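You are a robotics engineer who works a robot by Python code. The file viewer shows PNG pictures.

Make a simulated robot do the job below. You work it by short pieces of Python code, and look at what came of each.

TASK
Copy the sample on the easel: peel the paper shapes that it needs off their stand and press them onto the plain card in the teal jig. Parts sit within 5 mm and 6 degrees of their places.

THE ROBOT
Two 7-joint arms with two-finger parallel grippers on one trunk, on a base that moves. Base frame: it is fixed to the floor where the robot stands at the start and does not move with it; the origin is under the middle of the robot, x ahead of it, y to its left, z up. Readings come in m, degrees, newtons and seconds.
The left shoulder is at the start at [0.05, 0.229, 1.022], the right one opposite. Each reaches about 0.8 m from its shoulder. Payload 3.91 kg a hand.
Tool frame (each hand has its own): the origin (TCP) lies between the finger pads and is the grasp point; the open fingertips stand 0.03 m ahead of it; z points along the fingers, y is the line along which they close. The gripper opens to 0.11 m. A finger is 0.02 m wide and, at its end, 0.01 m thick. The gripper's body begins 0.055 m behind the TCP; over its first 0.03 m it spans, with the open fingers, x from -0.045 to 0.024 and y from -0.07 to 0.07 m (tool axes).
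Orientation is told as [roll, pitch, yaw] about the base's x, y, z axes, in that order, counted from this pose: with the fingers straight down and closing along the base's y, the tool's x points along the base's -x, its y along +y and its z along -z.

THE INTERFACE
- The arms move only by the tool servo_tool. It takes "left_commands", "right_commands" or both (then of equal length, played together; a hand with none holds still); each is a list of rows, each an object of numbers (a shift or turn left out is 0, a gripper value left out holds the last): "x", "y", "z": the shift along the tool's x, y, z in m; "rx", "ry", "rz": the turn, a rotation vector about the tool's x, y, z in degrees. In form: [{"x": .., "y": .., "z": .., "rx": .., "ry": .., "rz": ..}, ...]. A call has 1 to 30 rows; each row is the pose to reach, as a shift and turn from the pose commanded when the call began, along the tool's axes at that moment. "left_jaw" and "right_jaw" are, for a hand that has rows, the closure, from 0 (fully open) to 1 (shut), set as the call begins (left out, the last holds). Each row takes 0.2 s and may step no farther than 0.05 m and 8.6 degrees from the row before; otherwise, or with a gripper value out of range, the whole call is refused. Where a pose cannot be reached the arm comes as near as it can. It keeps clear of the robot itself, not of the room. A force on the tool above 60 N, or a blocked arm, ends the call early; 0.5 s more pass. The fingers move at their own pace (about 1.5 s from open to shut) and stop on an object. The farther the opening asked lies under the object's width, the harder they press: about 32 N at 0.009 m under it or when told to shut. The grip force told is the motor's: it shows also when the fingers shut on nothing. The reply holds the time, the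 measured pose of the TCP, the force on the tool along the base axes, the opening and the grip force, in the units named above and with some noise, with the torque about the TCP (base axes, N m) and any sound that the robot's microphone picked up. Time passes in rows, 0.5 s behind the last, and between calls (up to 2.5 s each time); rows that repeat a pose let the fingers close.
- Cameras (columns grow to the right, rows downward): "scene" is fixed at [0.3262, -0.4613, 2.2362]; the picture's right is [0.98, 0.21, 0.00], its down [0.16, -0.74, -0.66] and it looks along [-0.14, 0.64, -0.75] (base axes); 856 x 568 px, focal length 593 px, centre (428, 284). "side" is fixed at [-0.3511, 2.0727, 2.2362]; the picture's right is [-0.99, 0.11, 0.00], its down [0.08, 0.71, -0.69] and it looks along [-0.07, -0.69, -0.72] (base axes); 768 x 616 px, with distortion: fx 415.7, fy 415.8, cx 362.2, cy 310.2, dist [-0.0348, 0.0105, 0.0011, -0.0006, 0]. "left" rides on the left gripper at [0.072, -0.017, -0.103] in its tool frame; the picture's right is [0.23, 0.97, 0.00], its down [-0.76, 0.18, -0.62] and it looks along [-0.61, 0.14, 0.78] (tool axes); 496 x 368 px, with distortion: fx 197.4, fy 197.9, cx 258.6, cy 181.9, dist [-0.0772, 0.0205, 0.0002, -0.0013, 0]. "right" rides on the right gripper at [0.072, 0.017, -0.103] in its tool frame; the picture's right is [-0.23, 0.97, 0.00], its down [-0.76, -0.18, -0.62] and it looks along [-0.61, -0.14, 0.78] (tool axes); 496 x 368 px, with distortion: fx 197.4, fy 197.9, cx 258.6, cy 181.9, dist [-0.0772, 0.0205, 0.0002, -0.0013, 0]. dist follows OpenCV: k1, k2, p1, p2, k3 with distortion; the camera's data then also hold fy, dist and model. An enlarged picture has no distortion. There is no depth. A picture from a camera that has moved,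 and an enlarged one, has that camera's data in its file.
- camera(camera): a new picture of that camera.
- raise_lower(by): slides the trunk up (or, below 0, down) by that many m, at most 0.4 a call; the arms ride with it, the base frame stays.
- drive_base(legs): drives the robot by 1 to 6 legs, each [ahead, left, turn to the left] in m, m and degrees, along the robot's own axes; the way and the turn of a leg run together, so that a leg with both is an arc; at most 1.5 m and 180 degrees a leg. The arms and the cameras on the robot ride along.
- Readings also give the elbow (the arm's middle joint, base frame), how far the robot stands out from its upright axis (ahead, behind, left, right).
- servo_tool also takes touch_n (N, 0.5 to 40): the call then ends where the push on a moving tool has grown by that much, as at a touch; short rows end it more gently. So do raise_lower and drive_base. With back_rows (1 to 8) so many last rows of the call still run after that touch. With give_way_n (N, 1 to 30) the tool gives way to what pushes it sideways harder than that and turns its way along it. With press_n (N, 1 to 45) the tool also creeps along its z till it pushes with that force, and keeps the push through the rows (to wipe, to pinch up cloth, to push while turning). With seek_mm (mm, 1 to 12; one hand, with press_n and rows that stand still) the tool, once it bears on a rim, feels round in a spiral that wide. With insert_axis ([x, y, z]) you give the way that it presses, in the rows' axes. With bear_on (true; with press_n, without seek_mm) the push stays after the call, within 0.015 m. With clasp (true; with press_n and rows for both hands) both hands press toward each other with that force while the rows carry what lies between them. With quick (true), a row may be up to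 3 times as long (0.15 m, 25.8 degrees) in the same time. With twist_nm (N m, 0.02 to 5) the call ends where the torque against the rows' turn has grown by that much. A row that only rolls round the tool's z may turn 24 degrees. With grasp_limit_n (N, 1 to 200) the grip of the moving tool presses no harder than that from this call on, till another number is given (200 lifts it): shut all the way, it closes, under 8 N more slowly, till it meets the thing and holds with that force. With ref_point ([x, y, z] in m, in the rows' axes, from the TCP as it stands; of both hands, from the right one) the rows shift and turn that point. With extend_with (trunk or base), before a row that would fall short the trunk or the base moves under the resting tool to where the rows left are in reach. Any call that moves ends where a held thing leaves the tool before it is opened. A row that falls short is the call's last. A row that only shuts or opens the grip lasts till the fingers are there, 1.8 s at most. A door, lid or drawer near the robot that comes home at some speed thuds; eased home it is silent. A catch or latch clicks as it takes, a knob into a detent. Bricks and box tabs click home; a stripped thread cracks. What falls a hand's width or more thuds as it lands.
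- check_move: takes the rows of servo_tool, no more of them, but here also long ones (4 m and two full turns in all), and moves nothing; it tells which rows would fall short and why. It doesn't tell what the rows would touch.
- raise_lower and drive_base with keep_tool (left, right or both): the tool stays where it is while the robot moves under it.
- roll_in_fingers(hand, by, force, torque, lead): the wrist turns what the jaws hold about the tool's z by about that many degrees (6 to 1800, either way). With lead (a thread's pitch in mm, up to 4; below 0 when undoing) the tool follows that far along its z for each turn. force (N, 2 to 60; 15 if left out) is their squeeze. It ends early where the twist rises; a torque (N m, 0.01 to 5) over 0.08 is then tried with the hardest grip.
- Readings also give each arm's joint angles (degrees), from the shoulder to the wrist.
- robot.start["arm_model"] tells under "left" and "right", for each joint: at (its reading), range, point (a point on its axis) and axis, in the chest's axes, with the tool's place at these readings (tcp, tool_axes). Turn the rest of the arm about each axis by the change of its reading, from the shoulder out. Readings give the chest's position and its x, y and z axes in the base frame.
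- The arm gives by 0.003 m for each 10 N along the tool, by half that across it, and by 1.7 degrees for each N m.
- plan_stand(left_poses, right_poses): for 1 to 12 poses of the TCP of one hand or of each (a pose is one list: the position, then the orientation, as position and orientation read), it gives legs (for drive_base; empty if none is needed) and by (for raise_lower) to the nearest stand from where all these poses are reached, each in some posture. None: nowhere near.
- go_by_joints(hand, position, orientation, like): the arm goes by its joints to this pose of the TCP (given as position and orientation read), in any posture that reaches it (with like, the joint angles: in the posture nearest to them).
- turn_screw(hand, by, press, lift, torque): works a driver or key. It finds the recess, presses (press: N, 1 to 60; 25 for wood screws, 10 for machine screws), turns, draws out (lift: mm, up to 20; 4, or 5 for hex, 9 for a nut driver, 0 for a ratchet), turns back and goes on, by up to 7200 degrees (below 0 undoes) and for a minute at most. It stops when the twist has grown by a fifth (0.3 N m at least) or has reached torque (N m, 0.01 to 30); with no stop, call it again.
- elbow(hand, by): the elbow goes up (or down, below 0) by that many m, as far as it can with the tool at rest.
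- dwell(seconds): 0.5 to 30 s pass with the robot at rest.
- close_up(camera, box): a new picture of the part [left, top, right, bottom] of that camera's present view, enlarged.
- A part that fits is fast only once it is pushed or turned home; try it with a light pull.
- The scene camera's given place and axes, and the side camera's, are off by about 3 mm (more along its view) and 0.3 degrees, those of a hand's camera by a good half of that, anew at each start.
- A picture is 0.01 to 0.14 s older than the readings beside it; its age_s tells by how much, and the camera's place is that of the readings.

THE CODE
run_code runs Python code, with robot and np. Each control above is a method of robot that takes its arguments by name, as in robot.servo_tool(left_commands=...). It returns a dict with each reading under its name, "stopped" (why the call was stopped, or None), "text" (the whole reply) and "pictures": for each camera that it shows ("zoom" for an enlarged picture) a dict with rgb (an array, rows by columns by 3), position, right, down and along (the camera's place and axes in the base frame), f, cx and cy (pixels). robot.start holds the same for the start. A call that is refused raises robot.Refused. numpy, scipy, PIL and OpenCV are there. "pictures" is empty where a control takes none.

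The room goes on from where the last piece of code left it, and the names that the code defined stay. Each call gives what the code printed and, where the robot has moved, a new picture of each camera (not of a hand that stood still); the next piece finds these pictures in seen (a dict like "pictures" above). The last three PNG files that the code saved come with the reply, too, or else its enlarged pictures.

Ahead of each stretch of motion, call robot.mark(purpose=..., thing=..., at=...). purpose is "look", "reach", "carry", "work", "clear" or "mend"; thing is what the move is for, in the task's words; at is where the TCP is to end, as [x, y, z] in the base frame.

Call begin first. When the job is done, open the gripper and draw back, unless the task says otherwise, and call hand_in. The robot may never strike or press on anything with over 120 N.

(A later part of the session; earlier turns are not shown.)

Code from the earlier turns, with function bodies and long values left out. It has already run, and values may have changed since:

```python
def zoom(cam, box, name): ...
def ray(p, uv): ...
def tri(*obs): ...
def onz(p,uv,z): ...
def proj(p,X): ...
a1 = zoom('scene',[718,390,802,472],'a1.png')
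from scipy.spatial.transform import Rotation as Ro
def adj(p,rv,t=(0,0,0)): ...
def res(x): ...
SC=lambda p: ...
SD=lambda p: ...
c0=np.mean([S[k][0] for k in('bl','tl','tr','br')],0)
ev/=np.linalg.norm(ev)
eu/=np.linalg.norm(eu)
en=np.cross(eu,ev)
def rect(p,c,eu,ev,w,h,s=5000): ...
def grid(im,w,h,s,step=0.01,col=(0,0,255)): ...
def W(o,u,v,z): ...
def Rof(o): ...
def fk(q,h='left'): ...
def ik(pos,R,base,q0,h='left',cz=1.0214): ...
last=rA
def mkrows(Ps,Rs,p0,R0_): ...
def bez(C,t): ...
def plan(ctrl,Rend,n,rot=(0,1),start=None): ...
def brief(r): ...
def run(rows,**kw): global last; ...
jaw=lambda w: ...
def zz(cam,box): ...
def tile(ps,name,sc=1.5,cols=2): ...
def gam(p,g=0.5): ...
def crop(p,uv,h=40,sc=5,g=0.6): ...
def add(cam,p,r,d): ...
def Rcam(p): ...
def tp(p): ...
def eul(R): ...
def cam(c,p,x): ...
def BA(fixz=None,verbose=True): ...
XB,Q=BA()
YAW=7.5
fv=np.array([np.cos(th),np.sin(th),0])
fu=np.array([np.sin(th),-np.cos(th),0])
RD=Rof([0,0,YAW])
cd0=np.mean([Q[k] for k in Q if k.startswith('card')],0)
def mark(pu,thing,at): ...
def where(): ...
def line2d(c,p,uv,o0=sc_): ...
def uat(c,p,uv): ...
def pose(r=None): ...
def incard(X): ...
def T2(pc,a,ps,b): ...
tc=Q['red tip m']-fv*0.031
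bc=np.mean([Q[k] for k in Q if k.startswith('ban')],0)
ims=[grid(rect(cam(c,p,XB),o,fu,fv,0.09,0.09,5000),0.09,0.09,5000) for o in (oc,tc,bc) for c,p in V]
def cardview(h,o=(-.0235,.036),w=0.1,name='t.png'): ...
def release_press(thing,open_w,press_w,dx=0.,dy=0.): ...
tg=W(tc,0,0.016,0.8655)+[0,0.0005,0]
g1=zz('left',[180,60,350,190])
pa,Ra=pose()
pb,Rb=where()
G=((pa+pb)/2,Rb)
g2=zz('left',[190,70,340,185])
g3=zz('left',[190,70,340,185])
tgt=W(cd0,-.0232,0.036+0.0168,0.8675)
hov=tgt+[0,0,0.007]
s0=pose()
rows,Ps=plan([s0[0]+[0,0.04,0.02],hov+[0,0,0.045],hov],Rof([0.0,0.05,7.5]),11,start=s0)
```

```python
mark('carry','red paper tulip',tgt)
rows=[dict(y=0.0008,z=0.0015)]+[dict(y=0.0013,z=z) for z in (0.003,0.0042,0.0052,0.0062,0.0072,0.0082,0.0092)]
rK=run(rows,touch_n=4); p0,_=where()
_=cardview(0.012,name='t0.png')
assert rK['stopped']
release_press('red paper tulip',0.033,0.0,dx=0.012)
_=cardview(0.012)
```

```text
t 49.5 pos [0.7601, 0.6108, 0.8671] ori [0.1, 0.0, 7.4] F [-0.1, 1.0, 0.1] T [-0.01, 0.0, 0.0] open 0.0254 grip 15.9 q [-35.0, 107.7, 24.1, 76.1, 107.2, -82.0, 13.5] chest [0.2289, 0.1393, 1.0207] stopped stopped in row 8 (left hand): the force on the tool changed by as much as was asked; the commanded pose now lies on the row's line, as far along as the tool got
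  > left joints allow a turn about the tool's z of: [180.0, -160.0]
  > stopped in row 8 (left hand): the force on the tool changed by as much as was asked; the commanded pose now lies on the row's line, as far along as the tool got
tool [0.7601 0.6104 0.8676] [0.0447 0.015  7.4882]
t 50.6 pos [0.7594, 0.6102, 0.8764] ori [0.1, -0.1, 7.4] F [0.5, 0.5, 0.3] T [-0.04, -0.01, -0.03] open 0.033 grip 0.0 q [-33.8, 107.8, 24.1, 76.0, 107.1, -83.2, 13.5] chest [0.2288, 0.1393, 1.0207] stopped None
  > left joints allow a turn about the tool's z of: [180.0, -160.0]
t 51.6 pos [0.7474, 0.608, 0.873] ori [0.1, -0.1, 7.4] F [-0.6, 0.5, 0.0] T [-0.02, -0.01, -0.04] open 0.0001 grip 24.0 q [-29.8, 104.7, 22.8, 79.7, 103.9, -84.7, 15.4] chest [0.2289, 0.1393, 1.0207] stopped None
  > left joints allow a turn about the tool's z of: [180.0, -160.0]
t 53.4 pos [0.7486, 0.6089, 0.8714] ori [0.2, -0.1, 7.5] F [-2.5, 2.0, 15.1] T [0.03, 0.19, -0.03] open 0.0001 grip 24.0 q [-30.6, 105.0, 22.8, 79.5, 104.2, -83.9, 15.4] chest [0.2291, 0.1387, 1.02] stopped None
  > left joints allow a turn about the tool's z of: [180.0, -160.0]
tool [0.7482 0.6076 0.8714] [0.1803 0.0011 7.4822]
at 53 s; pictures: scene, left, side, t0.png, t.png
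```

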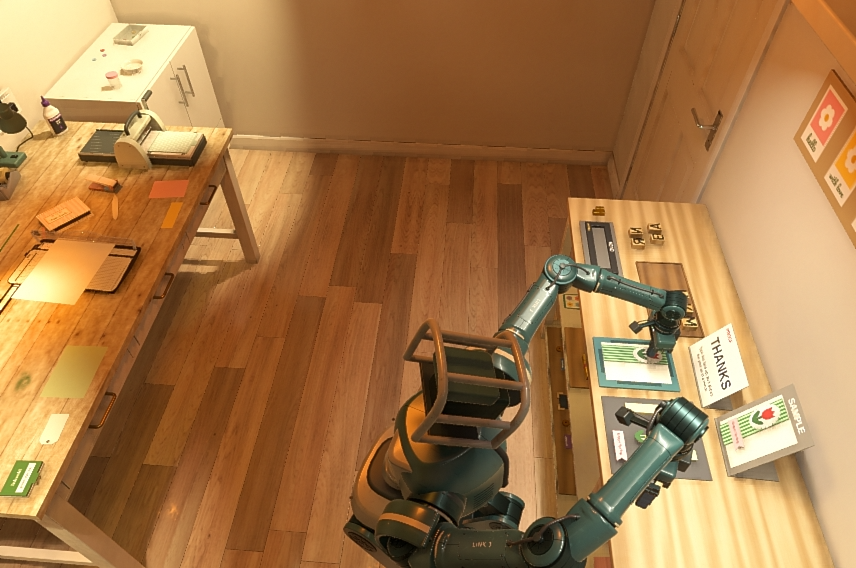

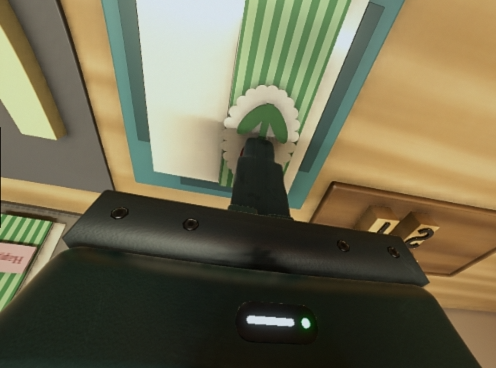

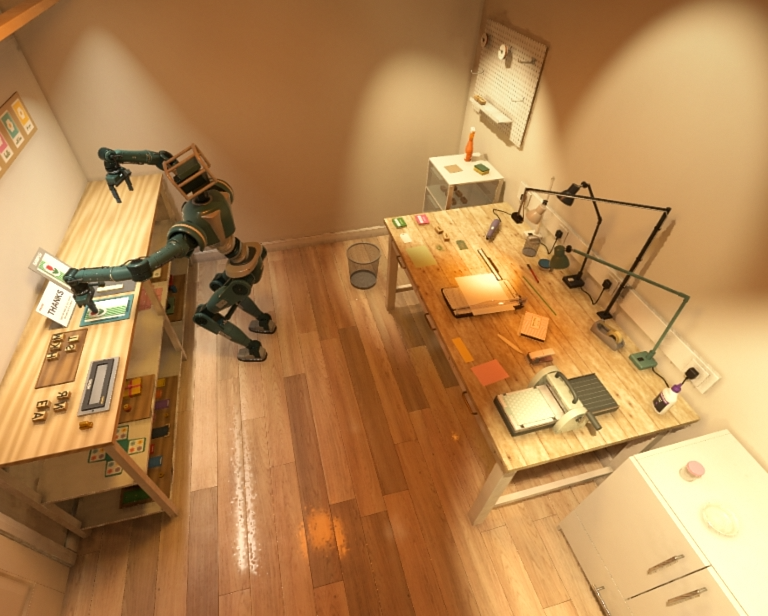

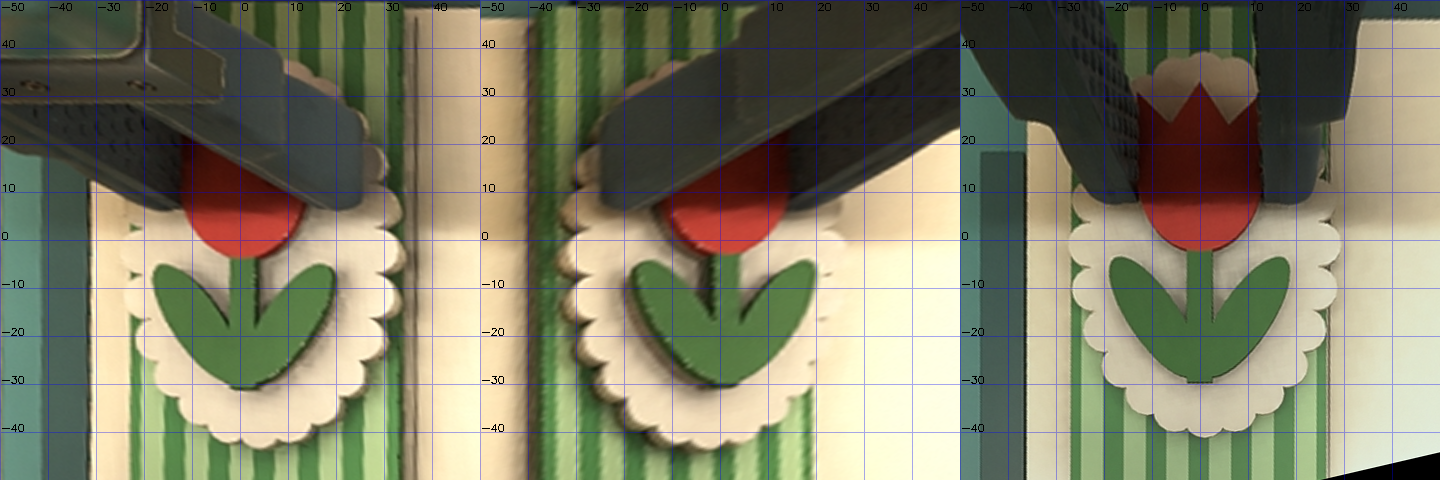

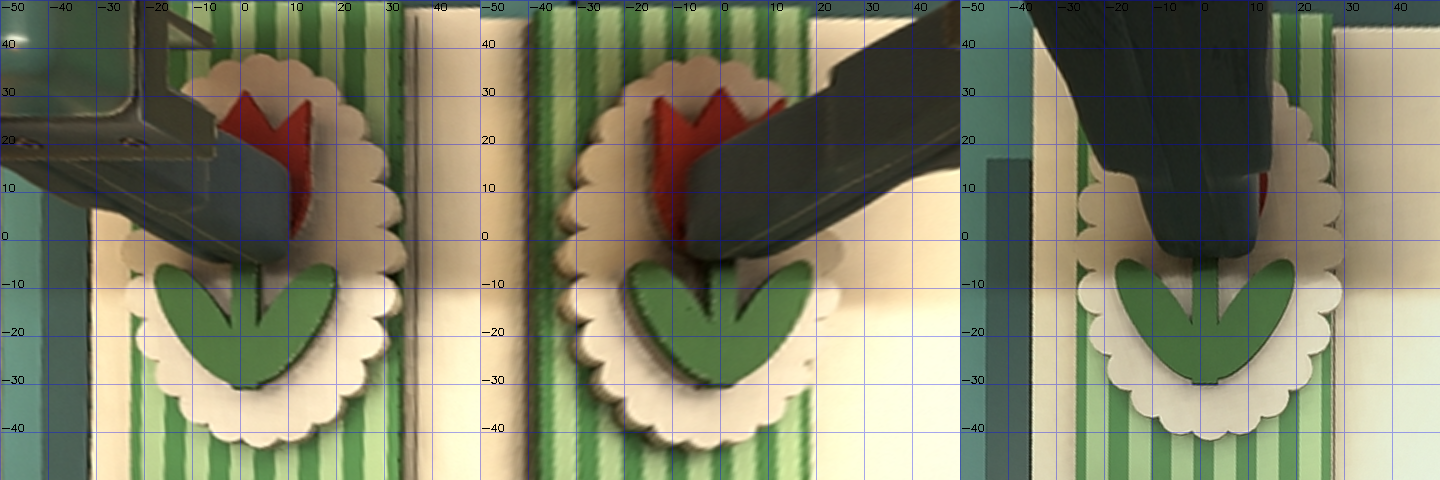

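```python
p0,_=pose()
RB=Rof([0,0,YAW-90])
bg=W(bc,-0.002,0,0.8657)+[0.0003,0.0005,0]; hov=bg+[0,0,0.014]
def okrows(rows):
    A=np.array([[0]*6]+[[r.get(k,0) for k in('x','y','z','rx','ry','rz')] for r in rows]);D=np.diff(A,axis=0)
    return np.linalg.norm(D[:,:3],axis=1).max(),np.linalg.norm(D[:,3:],axis=1).max()
rows,Ps=plan([p0+[0,-0.01,0.045],hov+[0,0,0.06],hov],RB,15); print(okrows(rows)); ck=robot.check_move(left_commands=rows)['text'];print(ck)
assert okrows(rows)[1]<8.5 and ck.startswith('every row')
mark('clear','red paper tulip',p0+[0,0,0.008])
run([dict(z=-0.006),dict(z=-0.016)])
mark('reach','Happy Spring banner',bg)
s0=pose()
rows,Ps=plan([s0[0]+[0,-0.01,0.04],hov+[0,0,0.06],hov],RB,15,start=s0)
rI=run(rows,left_jaw=jaw(0.04)); where(); print(hov)
g1=zz('left',[180,60,350,190]); 
tile([g1,grid(rect(cam('left',g1,XB),bc,fu,fv,0.09,0.09,5000),0.09,0.09,5000)],'t.png',1.4,2)
```

```text
(np.float64(0.03248785128581809), np.float64(8.042960958657181))
every row is in reach
t 54.3 pos [0.7483, 0.6084, 0.8791] ori [-0.1, 0.0, 7.6] F [0.4, -0.7, -0.1] T [0.02, -0.02, 0.01] open 0.0001 grip 23.4 q [-29.1, 104.9, 22.8, 79.5, 104.1, -85.4, 15.3] chest [0.2297, 0.1392, 1.0211] stopped None
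  > left joints allow a turn about the tool's z of: [180.0, -160.0]
t 57.8 pos [0.6632, 0.3087, 0.8791] ori [0.0, 0.0, -82.8] F [-0.1, 0.4, 0.4] T [0.0, -0.04, 0.01] open 0.04 grip 0.0 q [-41.2, 127.1, 40.3, 119.5, 111.2, -71.2, -19.8] chest [0.2303, 0.1377, 1.0214] stopped None
  > left joints allow a turn about the tool's z of: [150.0, -200.0]
tool [0.6631 0.3085 0.8797] [ -0.0262   0.0063 -82.8372]
[0.6635 0.3082 0.8797]
at 58 s; pictures: scene, left, side, t.png
```

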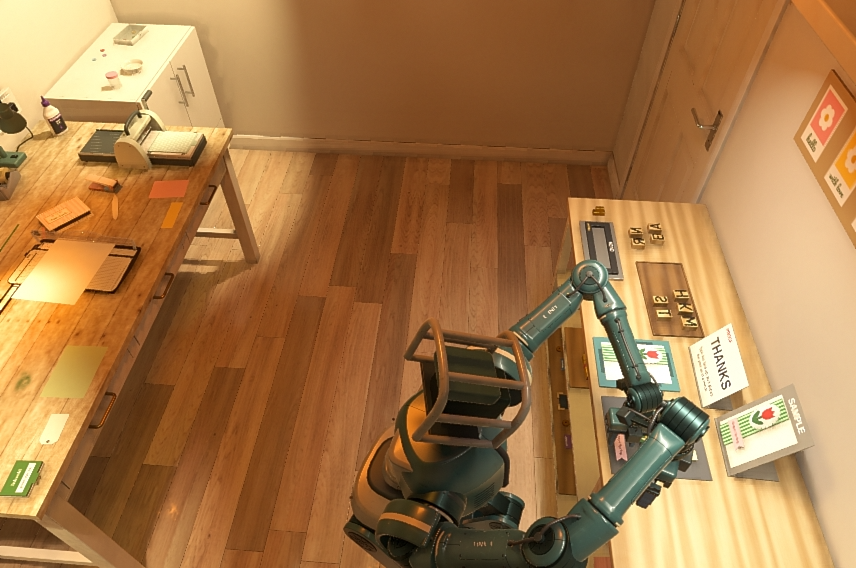

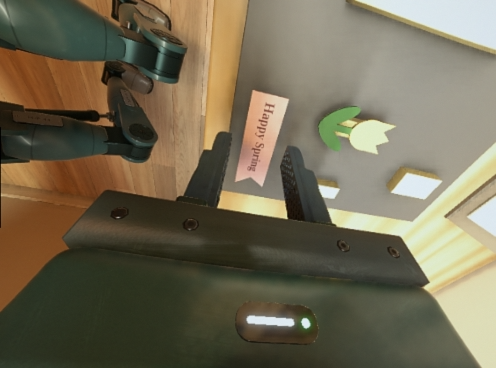

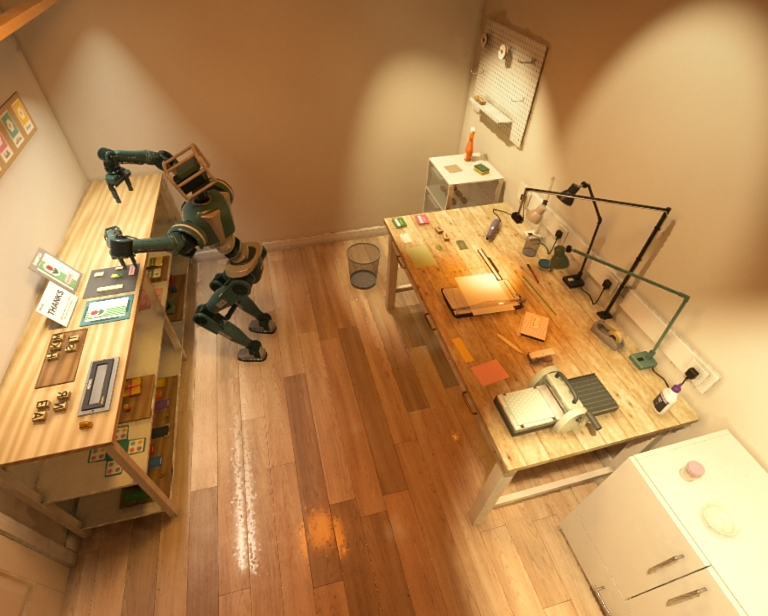

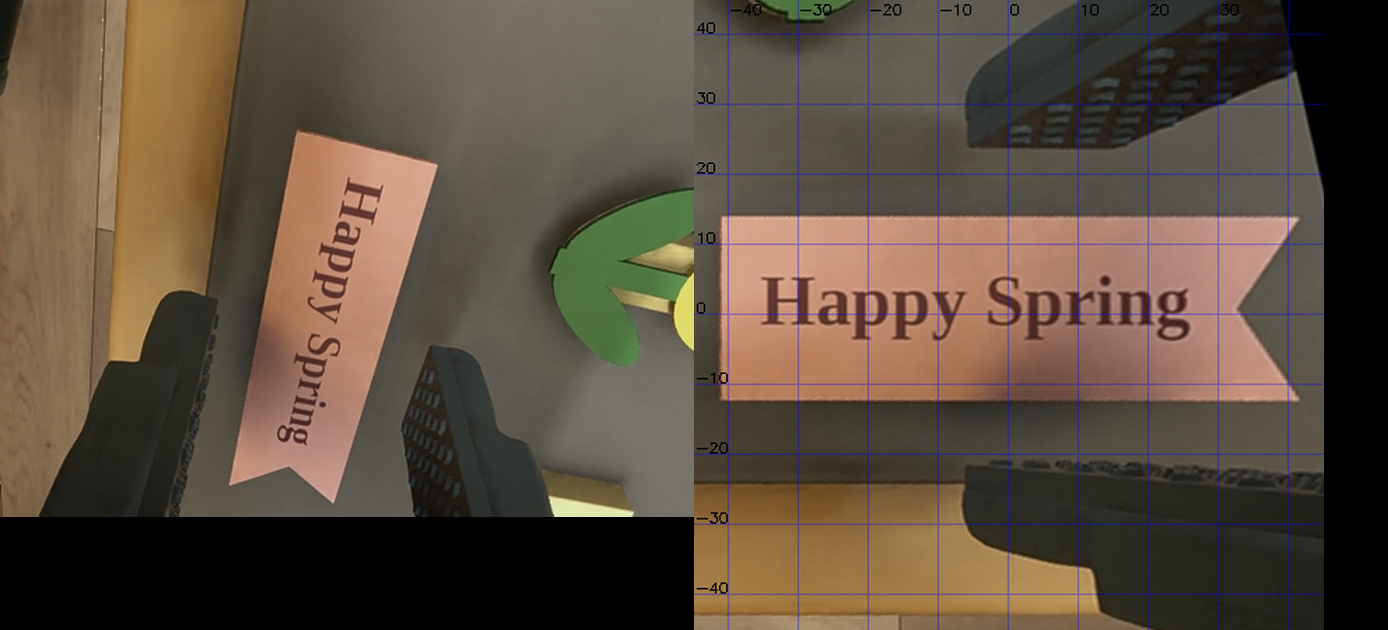

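```python
mark('reach','Happy Spring banner',bg)
run([dict(y=0.0002,z=0.004,rz=-0.1),dict(y=0.0005,z=0.0105,rz=-0.2),dict(y=0.0006,z=0.014,rz=-0.25)])
pa,Ra=pose()
run([dict(x=0.)],left_jaw=1.0,grasp_limit_n=12); pb,Rb=where()
G=((pa+pb)/2,Rb); g2=zz('left',[180,75,350,205])
tile([g2],'t.png',1.5,1)
assert 0.022<last['left_opening']<0.03
mark('work','Happy Spring banner',G[0]+[0,0,0.022])
run([dict(z=-a) for a in(0.001,0.003,0.006,0.011,0.017,0.022)]); where()
g3=zz('left',[180,75,350,205]); tile([gam(g2,.7),gam(g3,.7)],'t.png',1.5,2); sD=zoom('side',[104,250,148,286],'s.png'); print(G[0]-bc)
```

```text
t 58.8 pos [0.6632, 0.3091, 0.8667] ori [0.0, 0.0, -82.7] F [-0.2, 0.1, 0.2] T [-0.04, -0.03, -0.01] open 0.04 grip 0.0 q [-42.7, 127.2, 39.4, 119.9, 109.5, -69.3, -19.2] chest [0.2303, 0.1378, 1.0214] stopped None
  > left joints allow a turn about the tool's z of: [150.0, -200.0]
t 60.5 pos [0.6632, 0.3092, 0.8672] ori [0.0, -0.1, -82.4] F [0.2, -0.4, 1.2] T [-0.02, 0.01, 0.01] open 0.0257 grip 9.5 q [-42.6, 127.3, 39.3, 119.9, 109.5, -69.2, -18.9] chest [0.2303, 0.1379, 1.0214] stopped None
  > left joints allow a turn about the tool's z of: [150.0, -200.0]
tool [0.6636 0.3095 0.8668] [ -0.0225  -0.0791 -82.3527]
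t 62.2 pos [0.6648, 0.3092, 0.8881] ori [-0.1, 0.0, -82.4] F [-0.1, -0.2, 0.0] T [0.0, 0.03, 0.0] open 0.0257 grip 9.6 q [-40.0, 127.2, 40.5, 119.2, 112.3, -72.1, -19.8] chest [0.2303, 0.1378, 1.0214] stopped None
  > left joints allow a turn about the tool's z of: [150.0, -200.0]
tool [0.6642 0.3092 0.8884] [ -0.0936   0.1001 -82.3257]
[-0.0002  0.0035  0.0297]
at 62 s; pictures: scene, left, side, t.png, s.png
```

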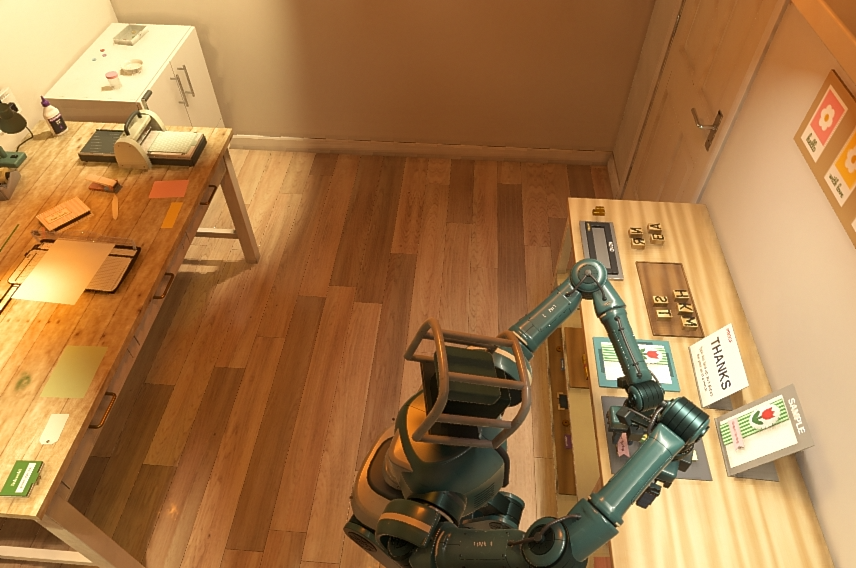

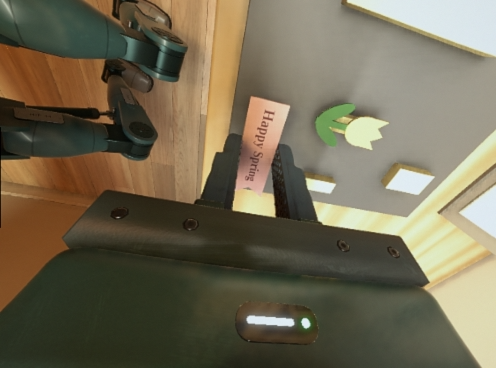

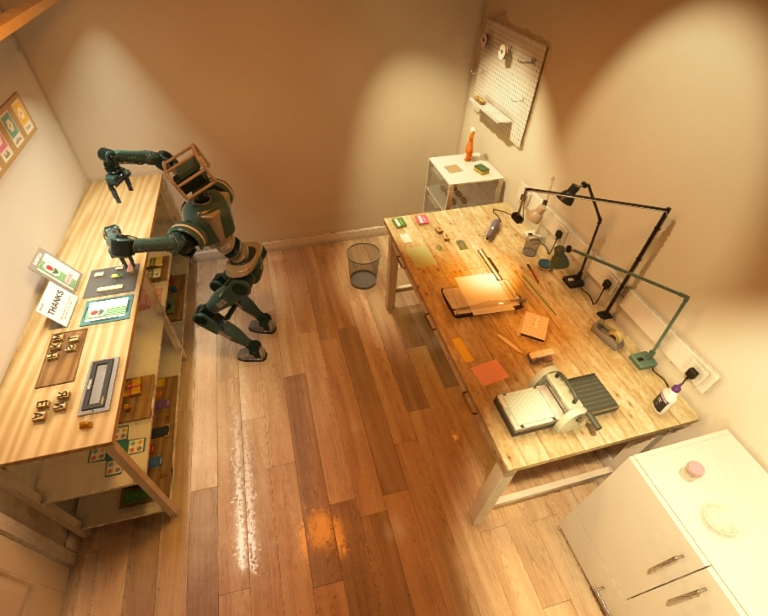

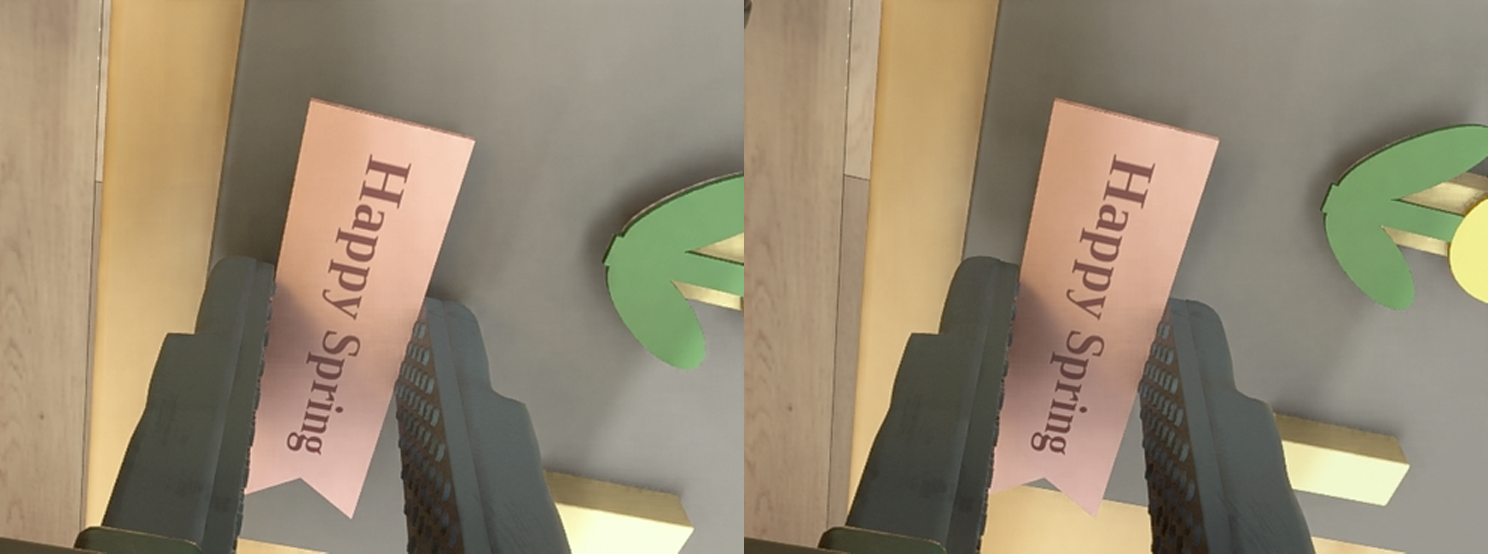

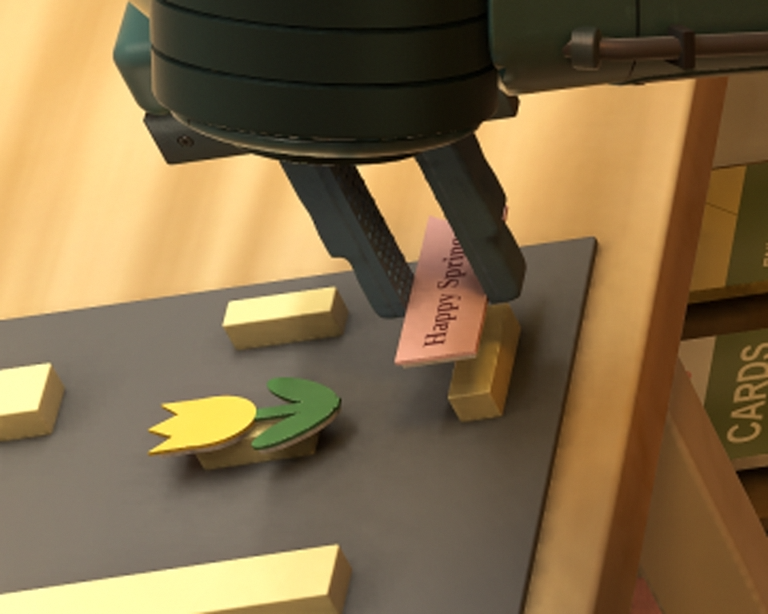

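```python
tgt=W(cd0,-.0105-0.003,-0.048,0.8648)+[0.0004,0,0]; hov=tgt+[0,0,0.007]; print(tgt)
mark('carry','Happy Spring banner',tgt)
s0=pose()
rows,Ps=plan([s0[0]+[0,0.04,0.02],hov+[0,0,0.045],hov],RB,10,start=s0)
ck=robot.check_move(left_commands=rows)['text'];print(ck,okrows(rows)); assert ck.startswith('every row')
rJ=run(rows); where()
_=cardview(0.015,o=(-.0105,-.048))
```

```text
[0.6606 0.5867 0.8648]
every row is in reach (np.float64(0.04160973185308722), np.float64(0.029437878248656384))
t 64.8 pos [0.6589, 0.5872, 0.8707] ori [-0.1, 0.0, -82.5] F [0.0, -0.2, 0.4] T [-0.02, 0.0, 0.01] open 0.0257 grip 9.8 q [-23.9, 77.0, 42.2, 103.4, 82.1, -109.8, -65.2] chest [0.2294, 0.1381, 1.0194] stopped None
  > left joints allow a turn about the tool's z of: [100.0, -230.0]
tool [0.6595 0.5873 0.8706] [ -0.1234   0.0207 -82.4229]
at 65 s; pictures: scene, left, side, t.png
```

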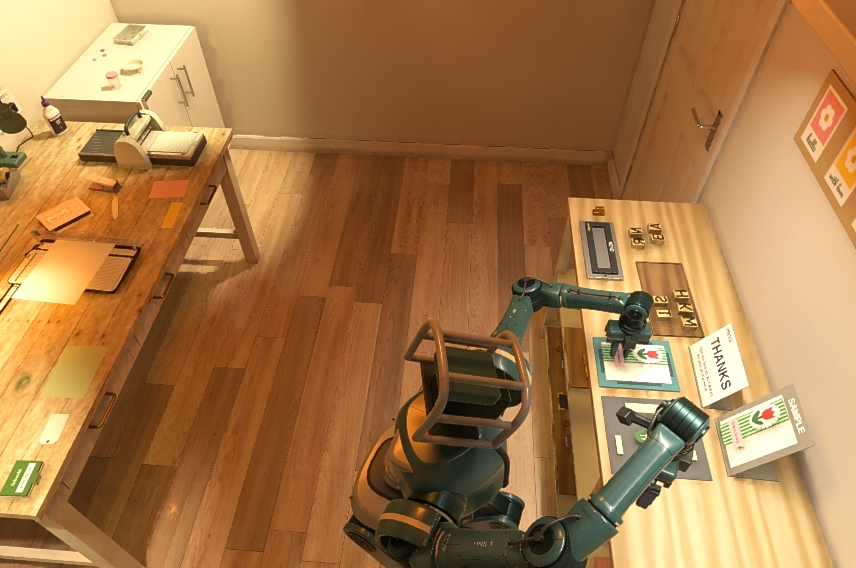

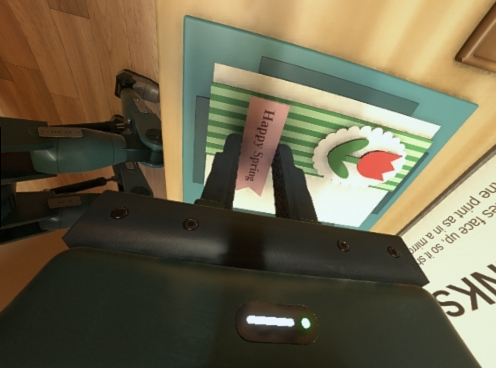

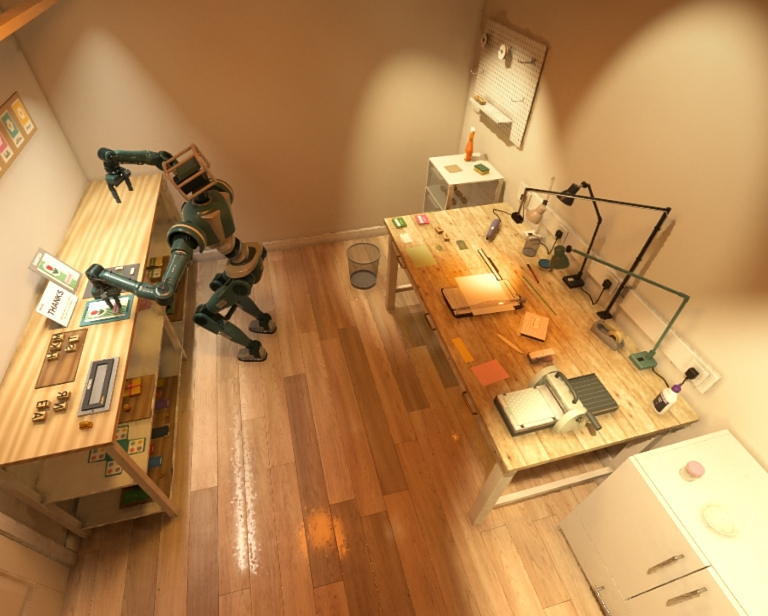

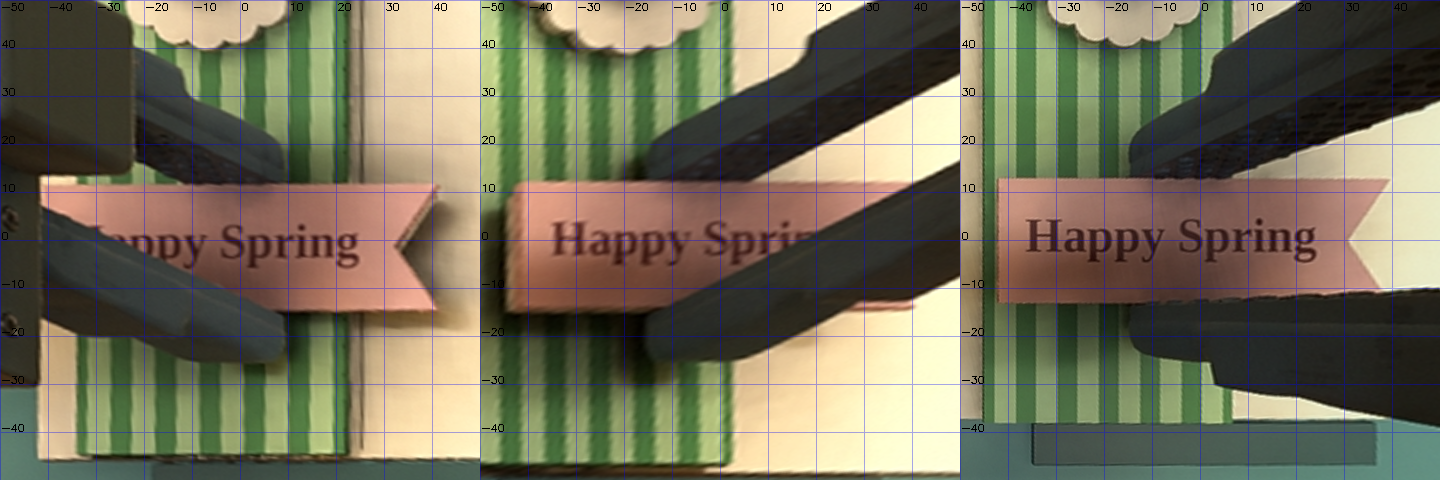

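```python
print(last['left_elbow'])
mark('carry','Happy Spring banner',tgt)
rows=[dict(x=-0.0002,y=0.0006,z=0.002)]+[dict(x=-0.0003,y=0.001,z=z) for z in (0.004,0.0052,0.0062,0.0072,0.0082,0.0092,0.0102)]
rK=run(rows,touch_n=4); p0,_=where()
_=cardview(0.008,o=(-.0105,-.048),name='t0.png')
assert rK['stopped']
release_press('Happy Spring banner',0.033,0.0,dx=0.007)
_=cardview(0.008,o=(-.0105,-.048))
```

```text
[0.3842, 0.6526, 0.9615]
t 66.9 pos [0.6608, 0.5868, 0.8645] ori [-0.1, -0.1, -82.8] F [0.0, -0.2, 0.9] T [0.0, -0.03, -0.02] open 0.0257 grip 9.7 q [-24.1, 76.9, 41.2, 103.4, 81.8, -108.7, -65.6] chest [0.2293, 0.138, 1.0194] stopped stopped in row 8 (left hand): the force on the tool changed by as much as was asked; the commanded pose now lies on the row's line, as far along as the tool got
  > left joints allow a turn about the tool's z of: [100.0, -230.0]
  > stopped in row 8 (left hand): the force on the tool changed by as much as was asked; the commanded pose now lies on the row's line, as far along as the tool got
tool [0.6613 0.5871 0.8651] [ -0.0391  -0.0099 -82.7851]
t 67.9 pos [0.6612, 0.5849, 0.8725] ori [-0.1, 0.0, -82.8] F [0.4, -0.1, 0.2] T [-0.01, 0.01, 0.02] open 0.0334 grip 0.0 q [-23.5, 77.5, 41.8, 103.2, 82.5, -109.8, -65.4] chest [0.2293, 0.138, 1.0195] stopped None
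  > left joints allow a turn about the tool's z of: [100.0, -230.0]
t 68.8 pos [0.6602, 0.5927, 0.8695] ori [-0.1, -0.1, -82.8] F [0.2, 0.0, -0.5] T [0.0, 0.04, 0.0] open 0.0001 grip 23.1 q [-23.6, 76.6, 42.2, 102.5, 81.4, -110.0, -66.9] chest [0.2293, 0.1381, 1.0195] stopped None
  > left joints allow a turn about the tool's z of: [100.0, -240.0]
t 70.6 pos [0.6608, 0.5936, 0.8682] ori [0.3, 0.2, -82.8] F [-2.0, 0.0, 14.1] T [-0.02, 0.04, 0.04] open 0.0001 grip 22.7 q [-23.7, 76.3, 41.9, 102.7, 80.9, -109.4, -67.0] chest [0.2295, 0.1374, 1.0203] stopped None
  > left joints allow a turn about the tool's z of: [100.0, -240.0]
tool [0.6609 0.593  0.8677] [  0.2527   0.1787 -82.7707]
at 71 s; pictures: scene, left, side, t0.png, t.png
```

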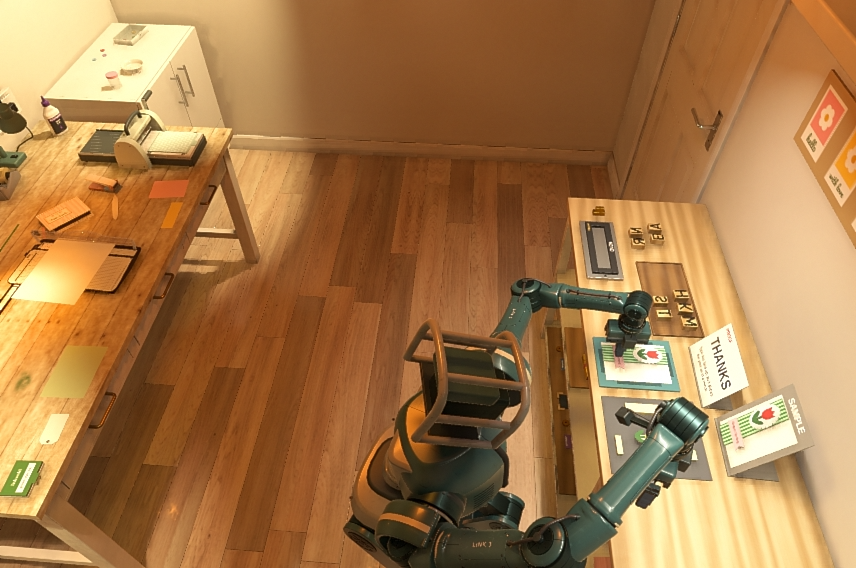

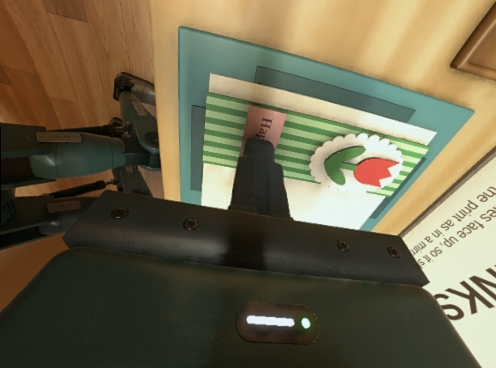

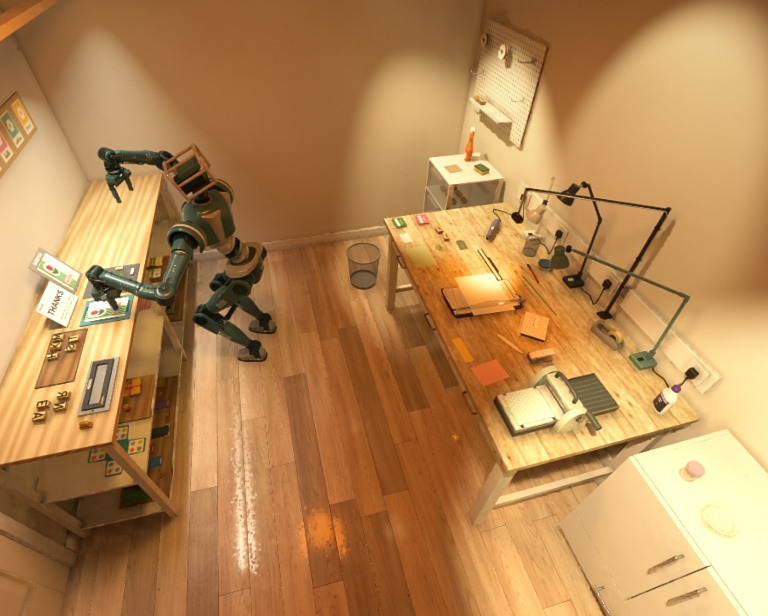

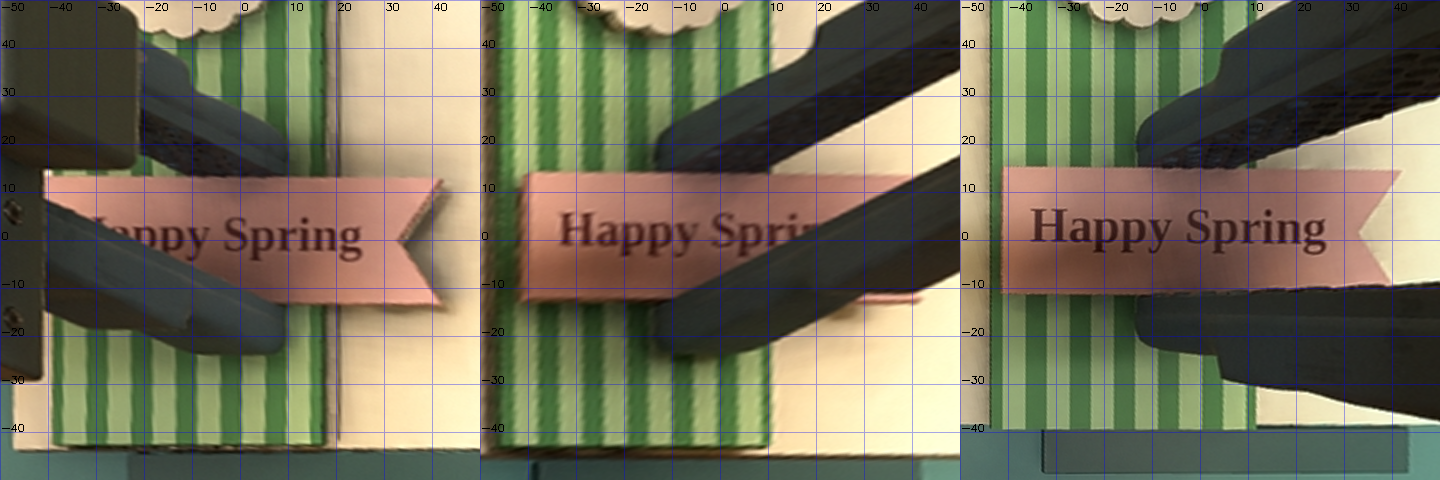

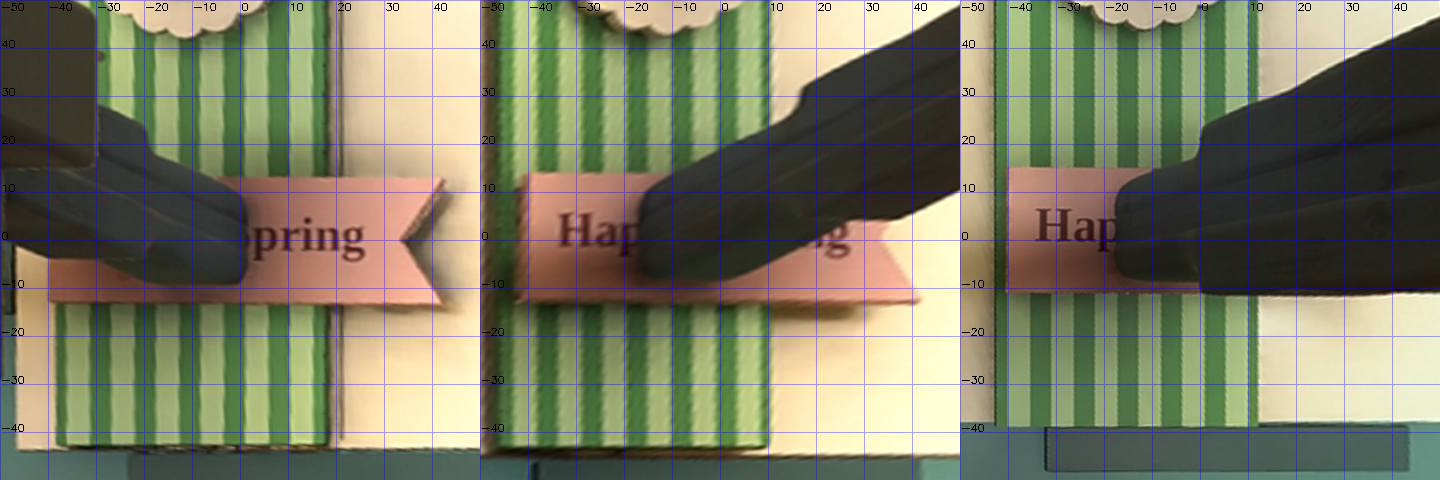

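```python
p0,R=pose(); end=np.array([0.63,0.57,1.02])
rows,Ps=plan([p0+[0,0,0.08],end],R,7); ck=robot.check_move(left_commands=rows)['text'];print(ck); assert ck.startswith('every row')
mark('clear','Happy Spring banner',end)
run([dict(z=-0.006),dict(z=-0.016)])
s0=pose(); rows,Ps=plan([s0[0]+[0,0,0.07],end],s0[1],7,start=s0)
run(rows,left_jaw=0.0)
A=zz('scene',[585,325,690,400]); B=zz('side',[74,285,140,335])
ims=[grid(rect(SC(a1),c0+en*0.008,eu,ev,0.14,0.19,3500),0.14,0.19,3500)]+[grid(rect(cam(k,p,XB),W(cd0,0,0,cd0[2]+0.008),fu,fv,0.14,0.19,3500),0.14,0.19,3500) for k,p in(('scene',A),('side',B))]
tile(ims,'t.png',1,3); tile([A,B],'u.png',1,2); _=zoom('side',[20,240,160,350],'s.png')
```

```text
left hand would fall short: row 5, 6, 7 (row 5: joint 1, 6 at its end (1 is at the shoulder); short by 0.025 m and 0.0 degrees; another posture of the arm reaches the last pose; with extend_with the robot looks for a place from which the rows are in reach)
Traceback (most recent call last):
  File "code38", line 3, in <module>
    rows,Ps=plan([p0+[0,0,0.08],end],R,7); ck=robot.check_move(left_commands=rows)['text'];print(ck); assert ck.startswith('every row')
                                                                                                             ~~~~~~~~~~~~~^^^^^^^^^^^^^
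AssertionError
at 71 s; pictures: scene, side
```

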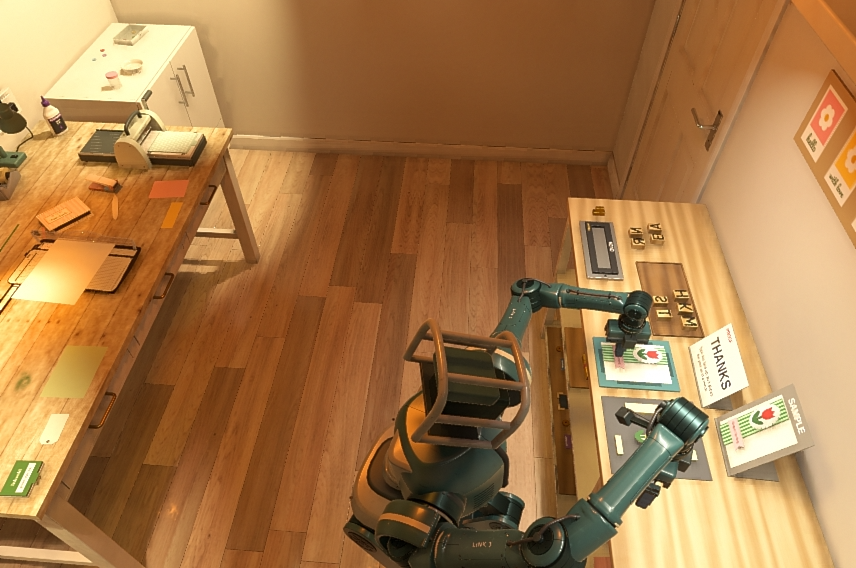

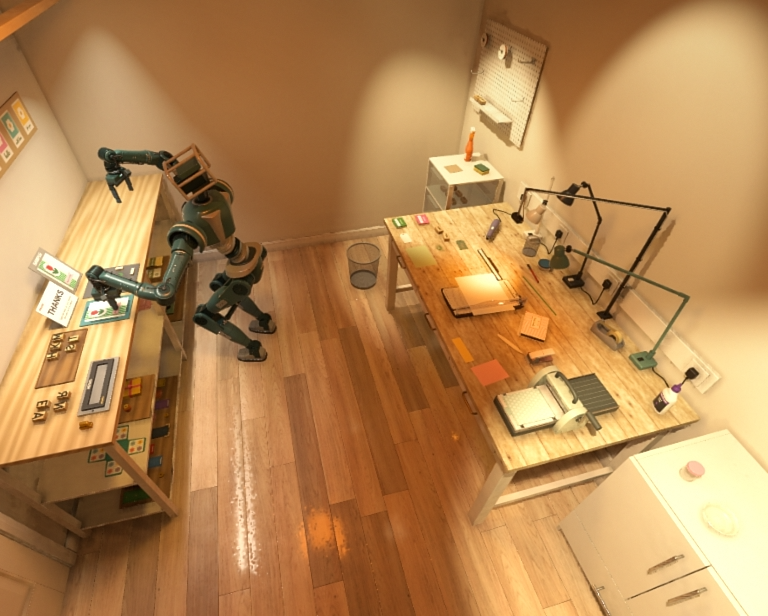

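```python
end=np.array([0.65,0.58,1.01]); Re=Ro.from_euler('y',-30,degrees=True).as_matrix()@R
rows,Ps=plan([p0+[0,0,0.08],end],Re,7); ck=robot.check_move(left_commands=rows)['text'];print(ck,okrows(rows)); assert ck.startswith('every row')
mark('clear','Happy Spring banner',end)
run([dict(z=-0.006),dict(z=-0.016)])
s0=pose(); rows,Ps=plan([s0[0]+[0,0,0.07],end],Re,7,start=s0)
run(rows,left_jaw=0.0)
A=zz('scene',[585,325,690,400]); B=zz('side',[74,285,140,335])
ims=[grid(rect(SC(a1),c0+en*0.008,eu,ev,0.14,0.19,3500),0.14,0.19,3500)]+[grid(rect(cam(k,p,XB),W(cd0,0,0,cd0[2]+0.008),fu,fv,0.14,0.19,3500),0.14,0.19,3500) for k,p in(('scene',A),('side',B))]
tile(ims,'t.png',1,3); tile([A,B],'u.png',1,2); _=zoom('side',[20,240,160,350],'s.png')
```

```text
every row is in reach (np.float64(0.029692601339608337), np.float64(5.719662525499374))
t 71.5 pos [0.6609, 0.594, 0.8752] ori [-0.1, -0.1, -82.8] F [-0.2, -0.5, -0.5] T [-0.02, 0.02, 0.02] open 0.0001 grip 22.7 q [-23.0, 76.9, 42.5, 102.3, 81.7, -110.8, -66.9] chest [0.2309, 0.1383, 1.0188] stopped None
  > left joints allow a turn about the tool's z of: [100.0, -240.0]
t 73.3 pos [0.6494, 0.5795, 1.0109] ori [30.1, -3.7, -83.5] F [-0.4, -0.2, -0.2] T [0.01, 0.01, 0.04] open 0.11 grip 0.0 q [-19.7, 72.2, 68.4, 116.4, 80.4, -111.8, -64.0] chest [0.2309, 0.1382, 1.019] stopped None
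  > left joints allow a turn about the tool's z of: [100.0, -230.0]
at 73 s; pictures: scene, left, side, t.png, u.png, s.png
```

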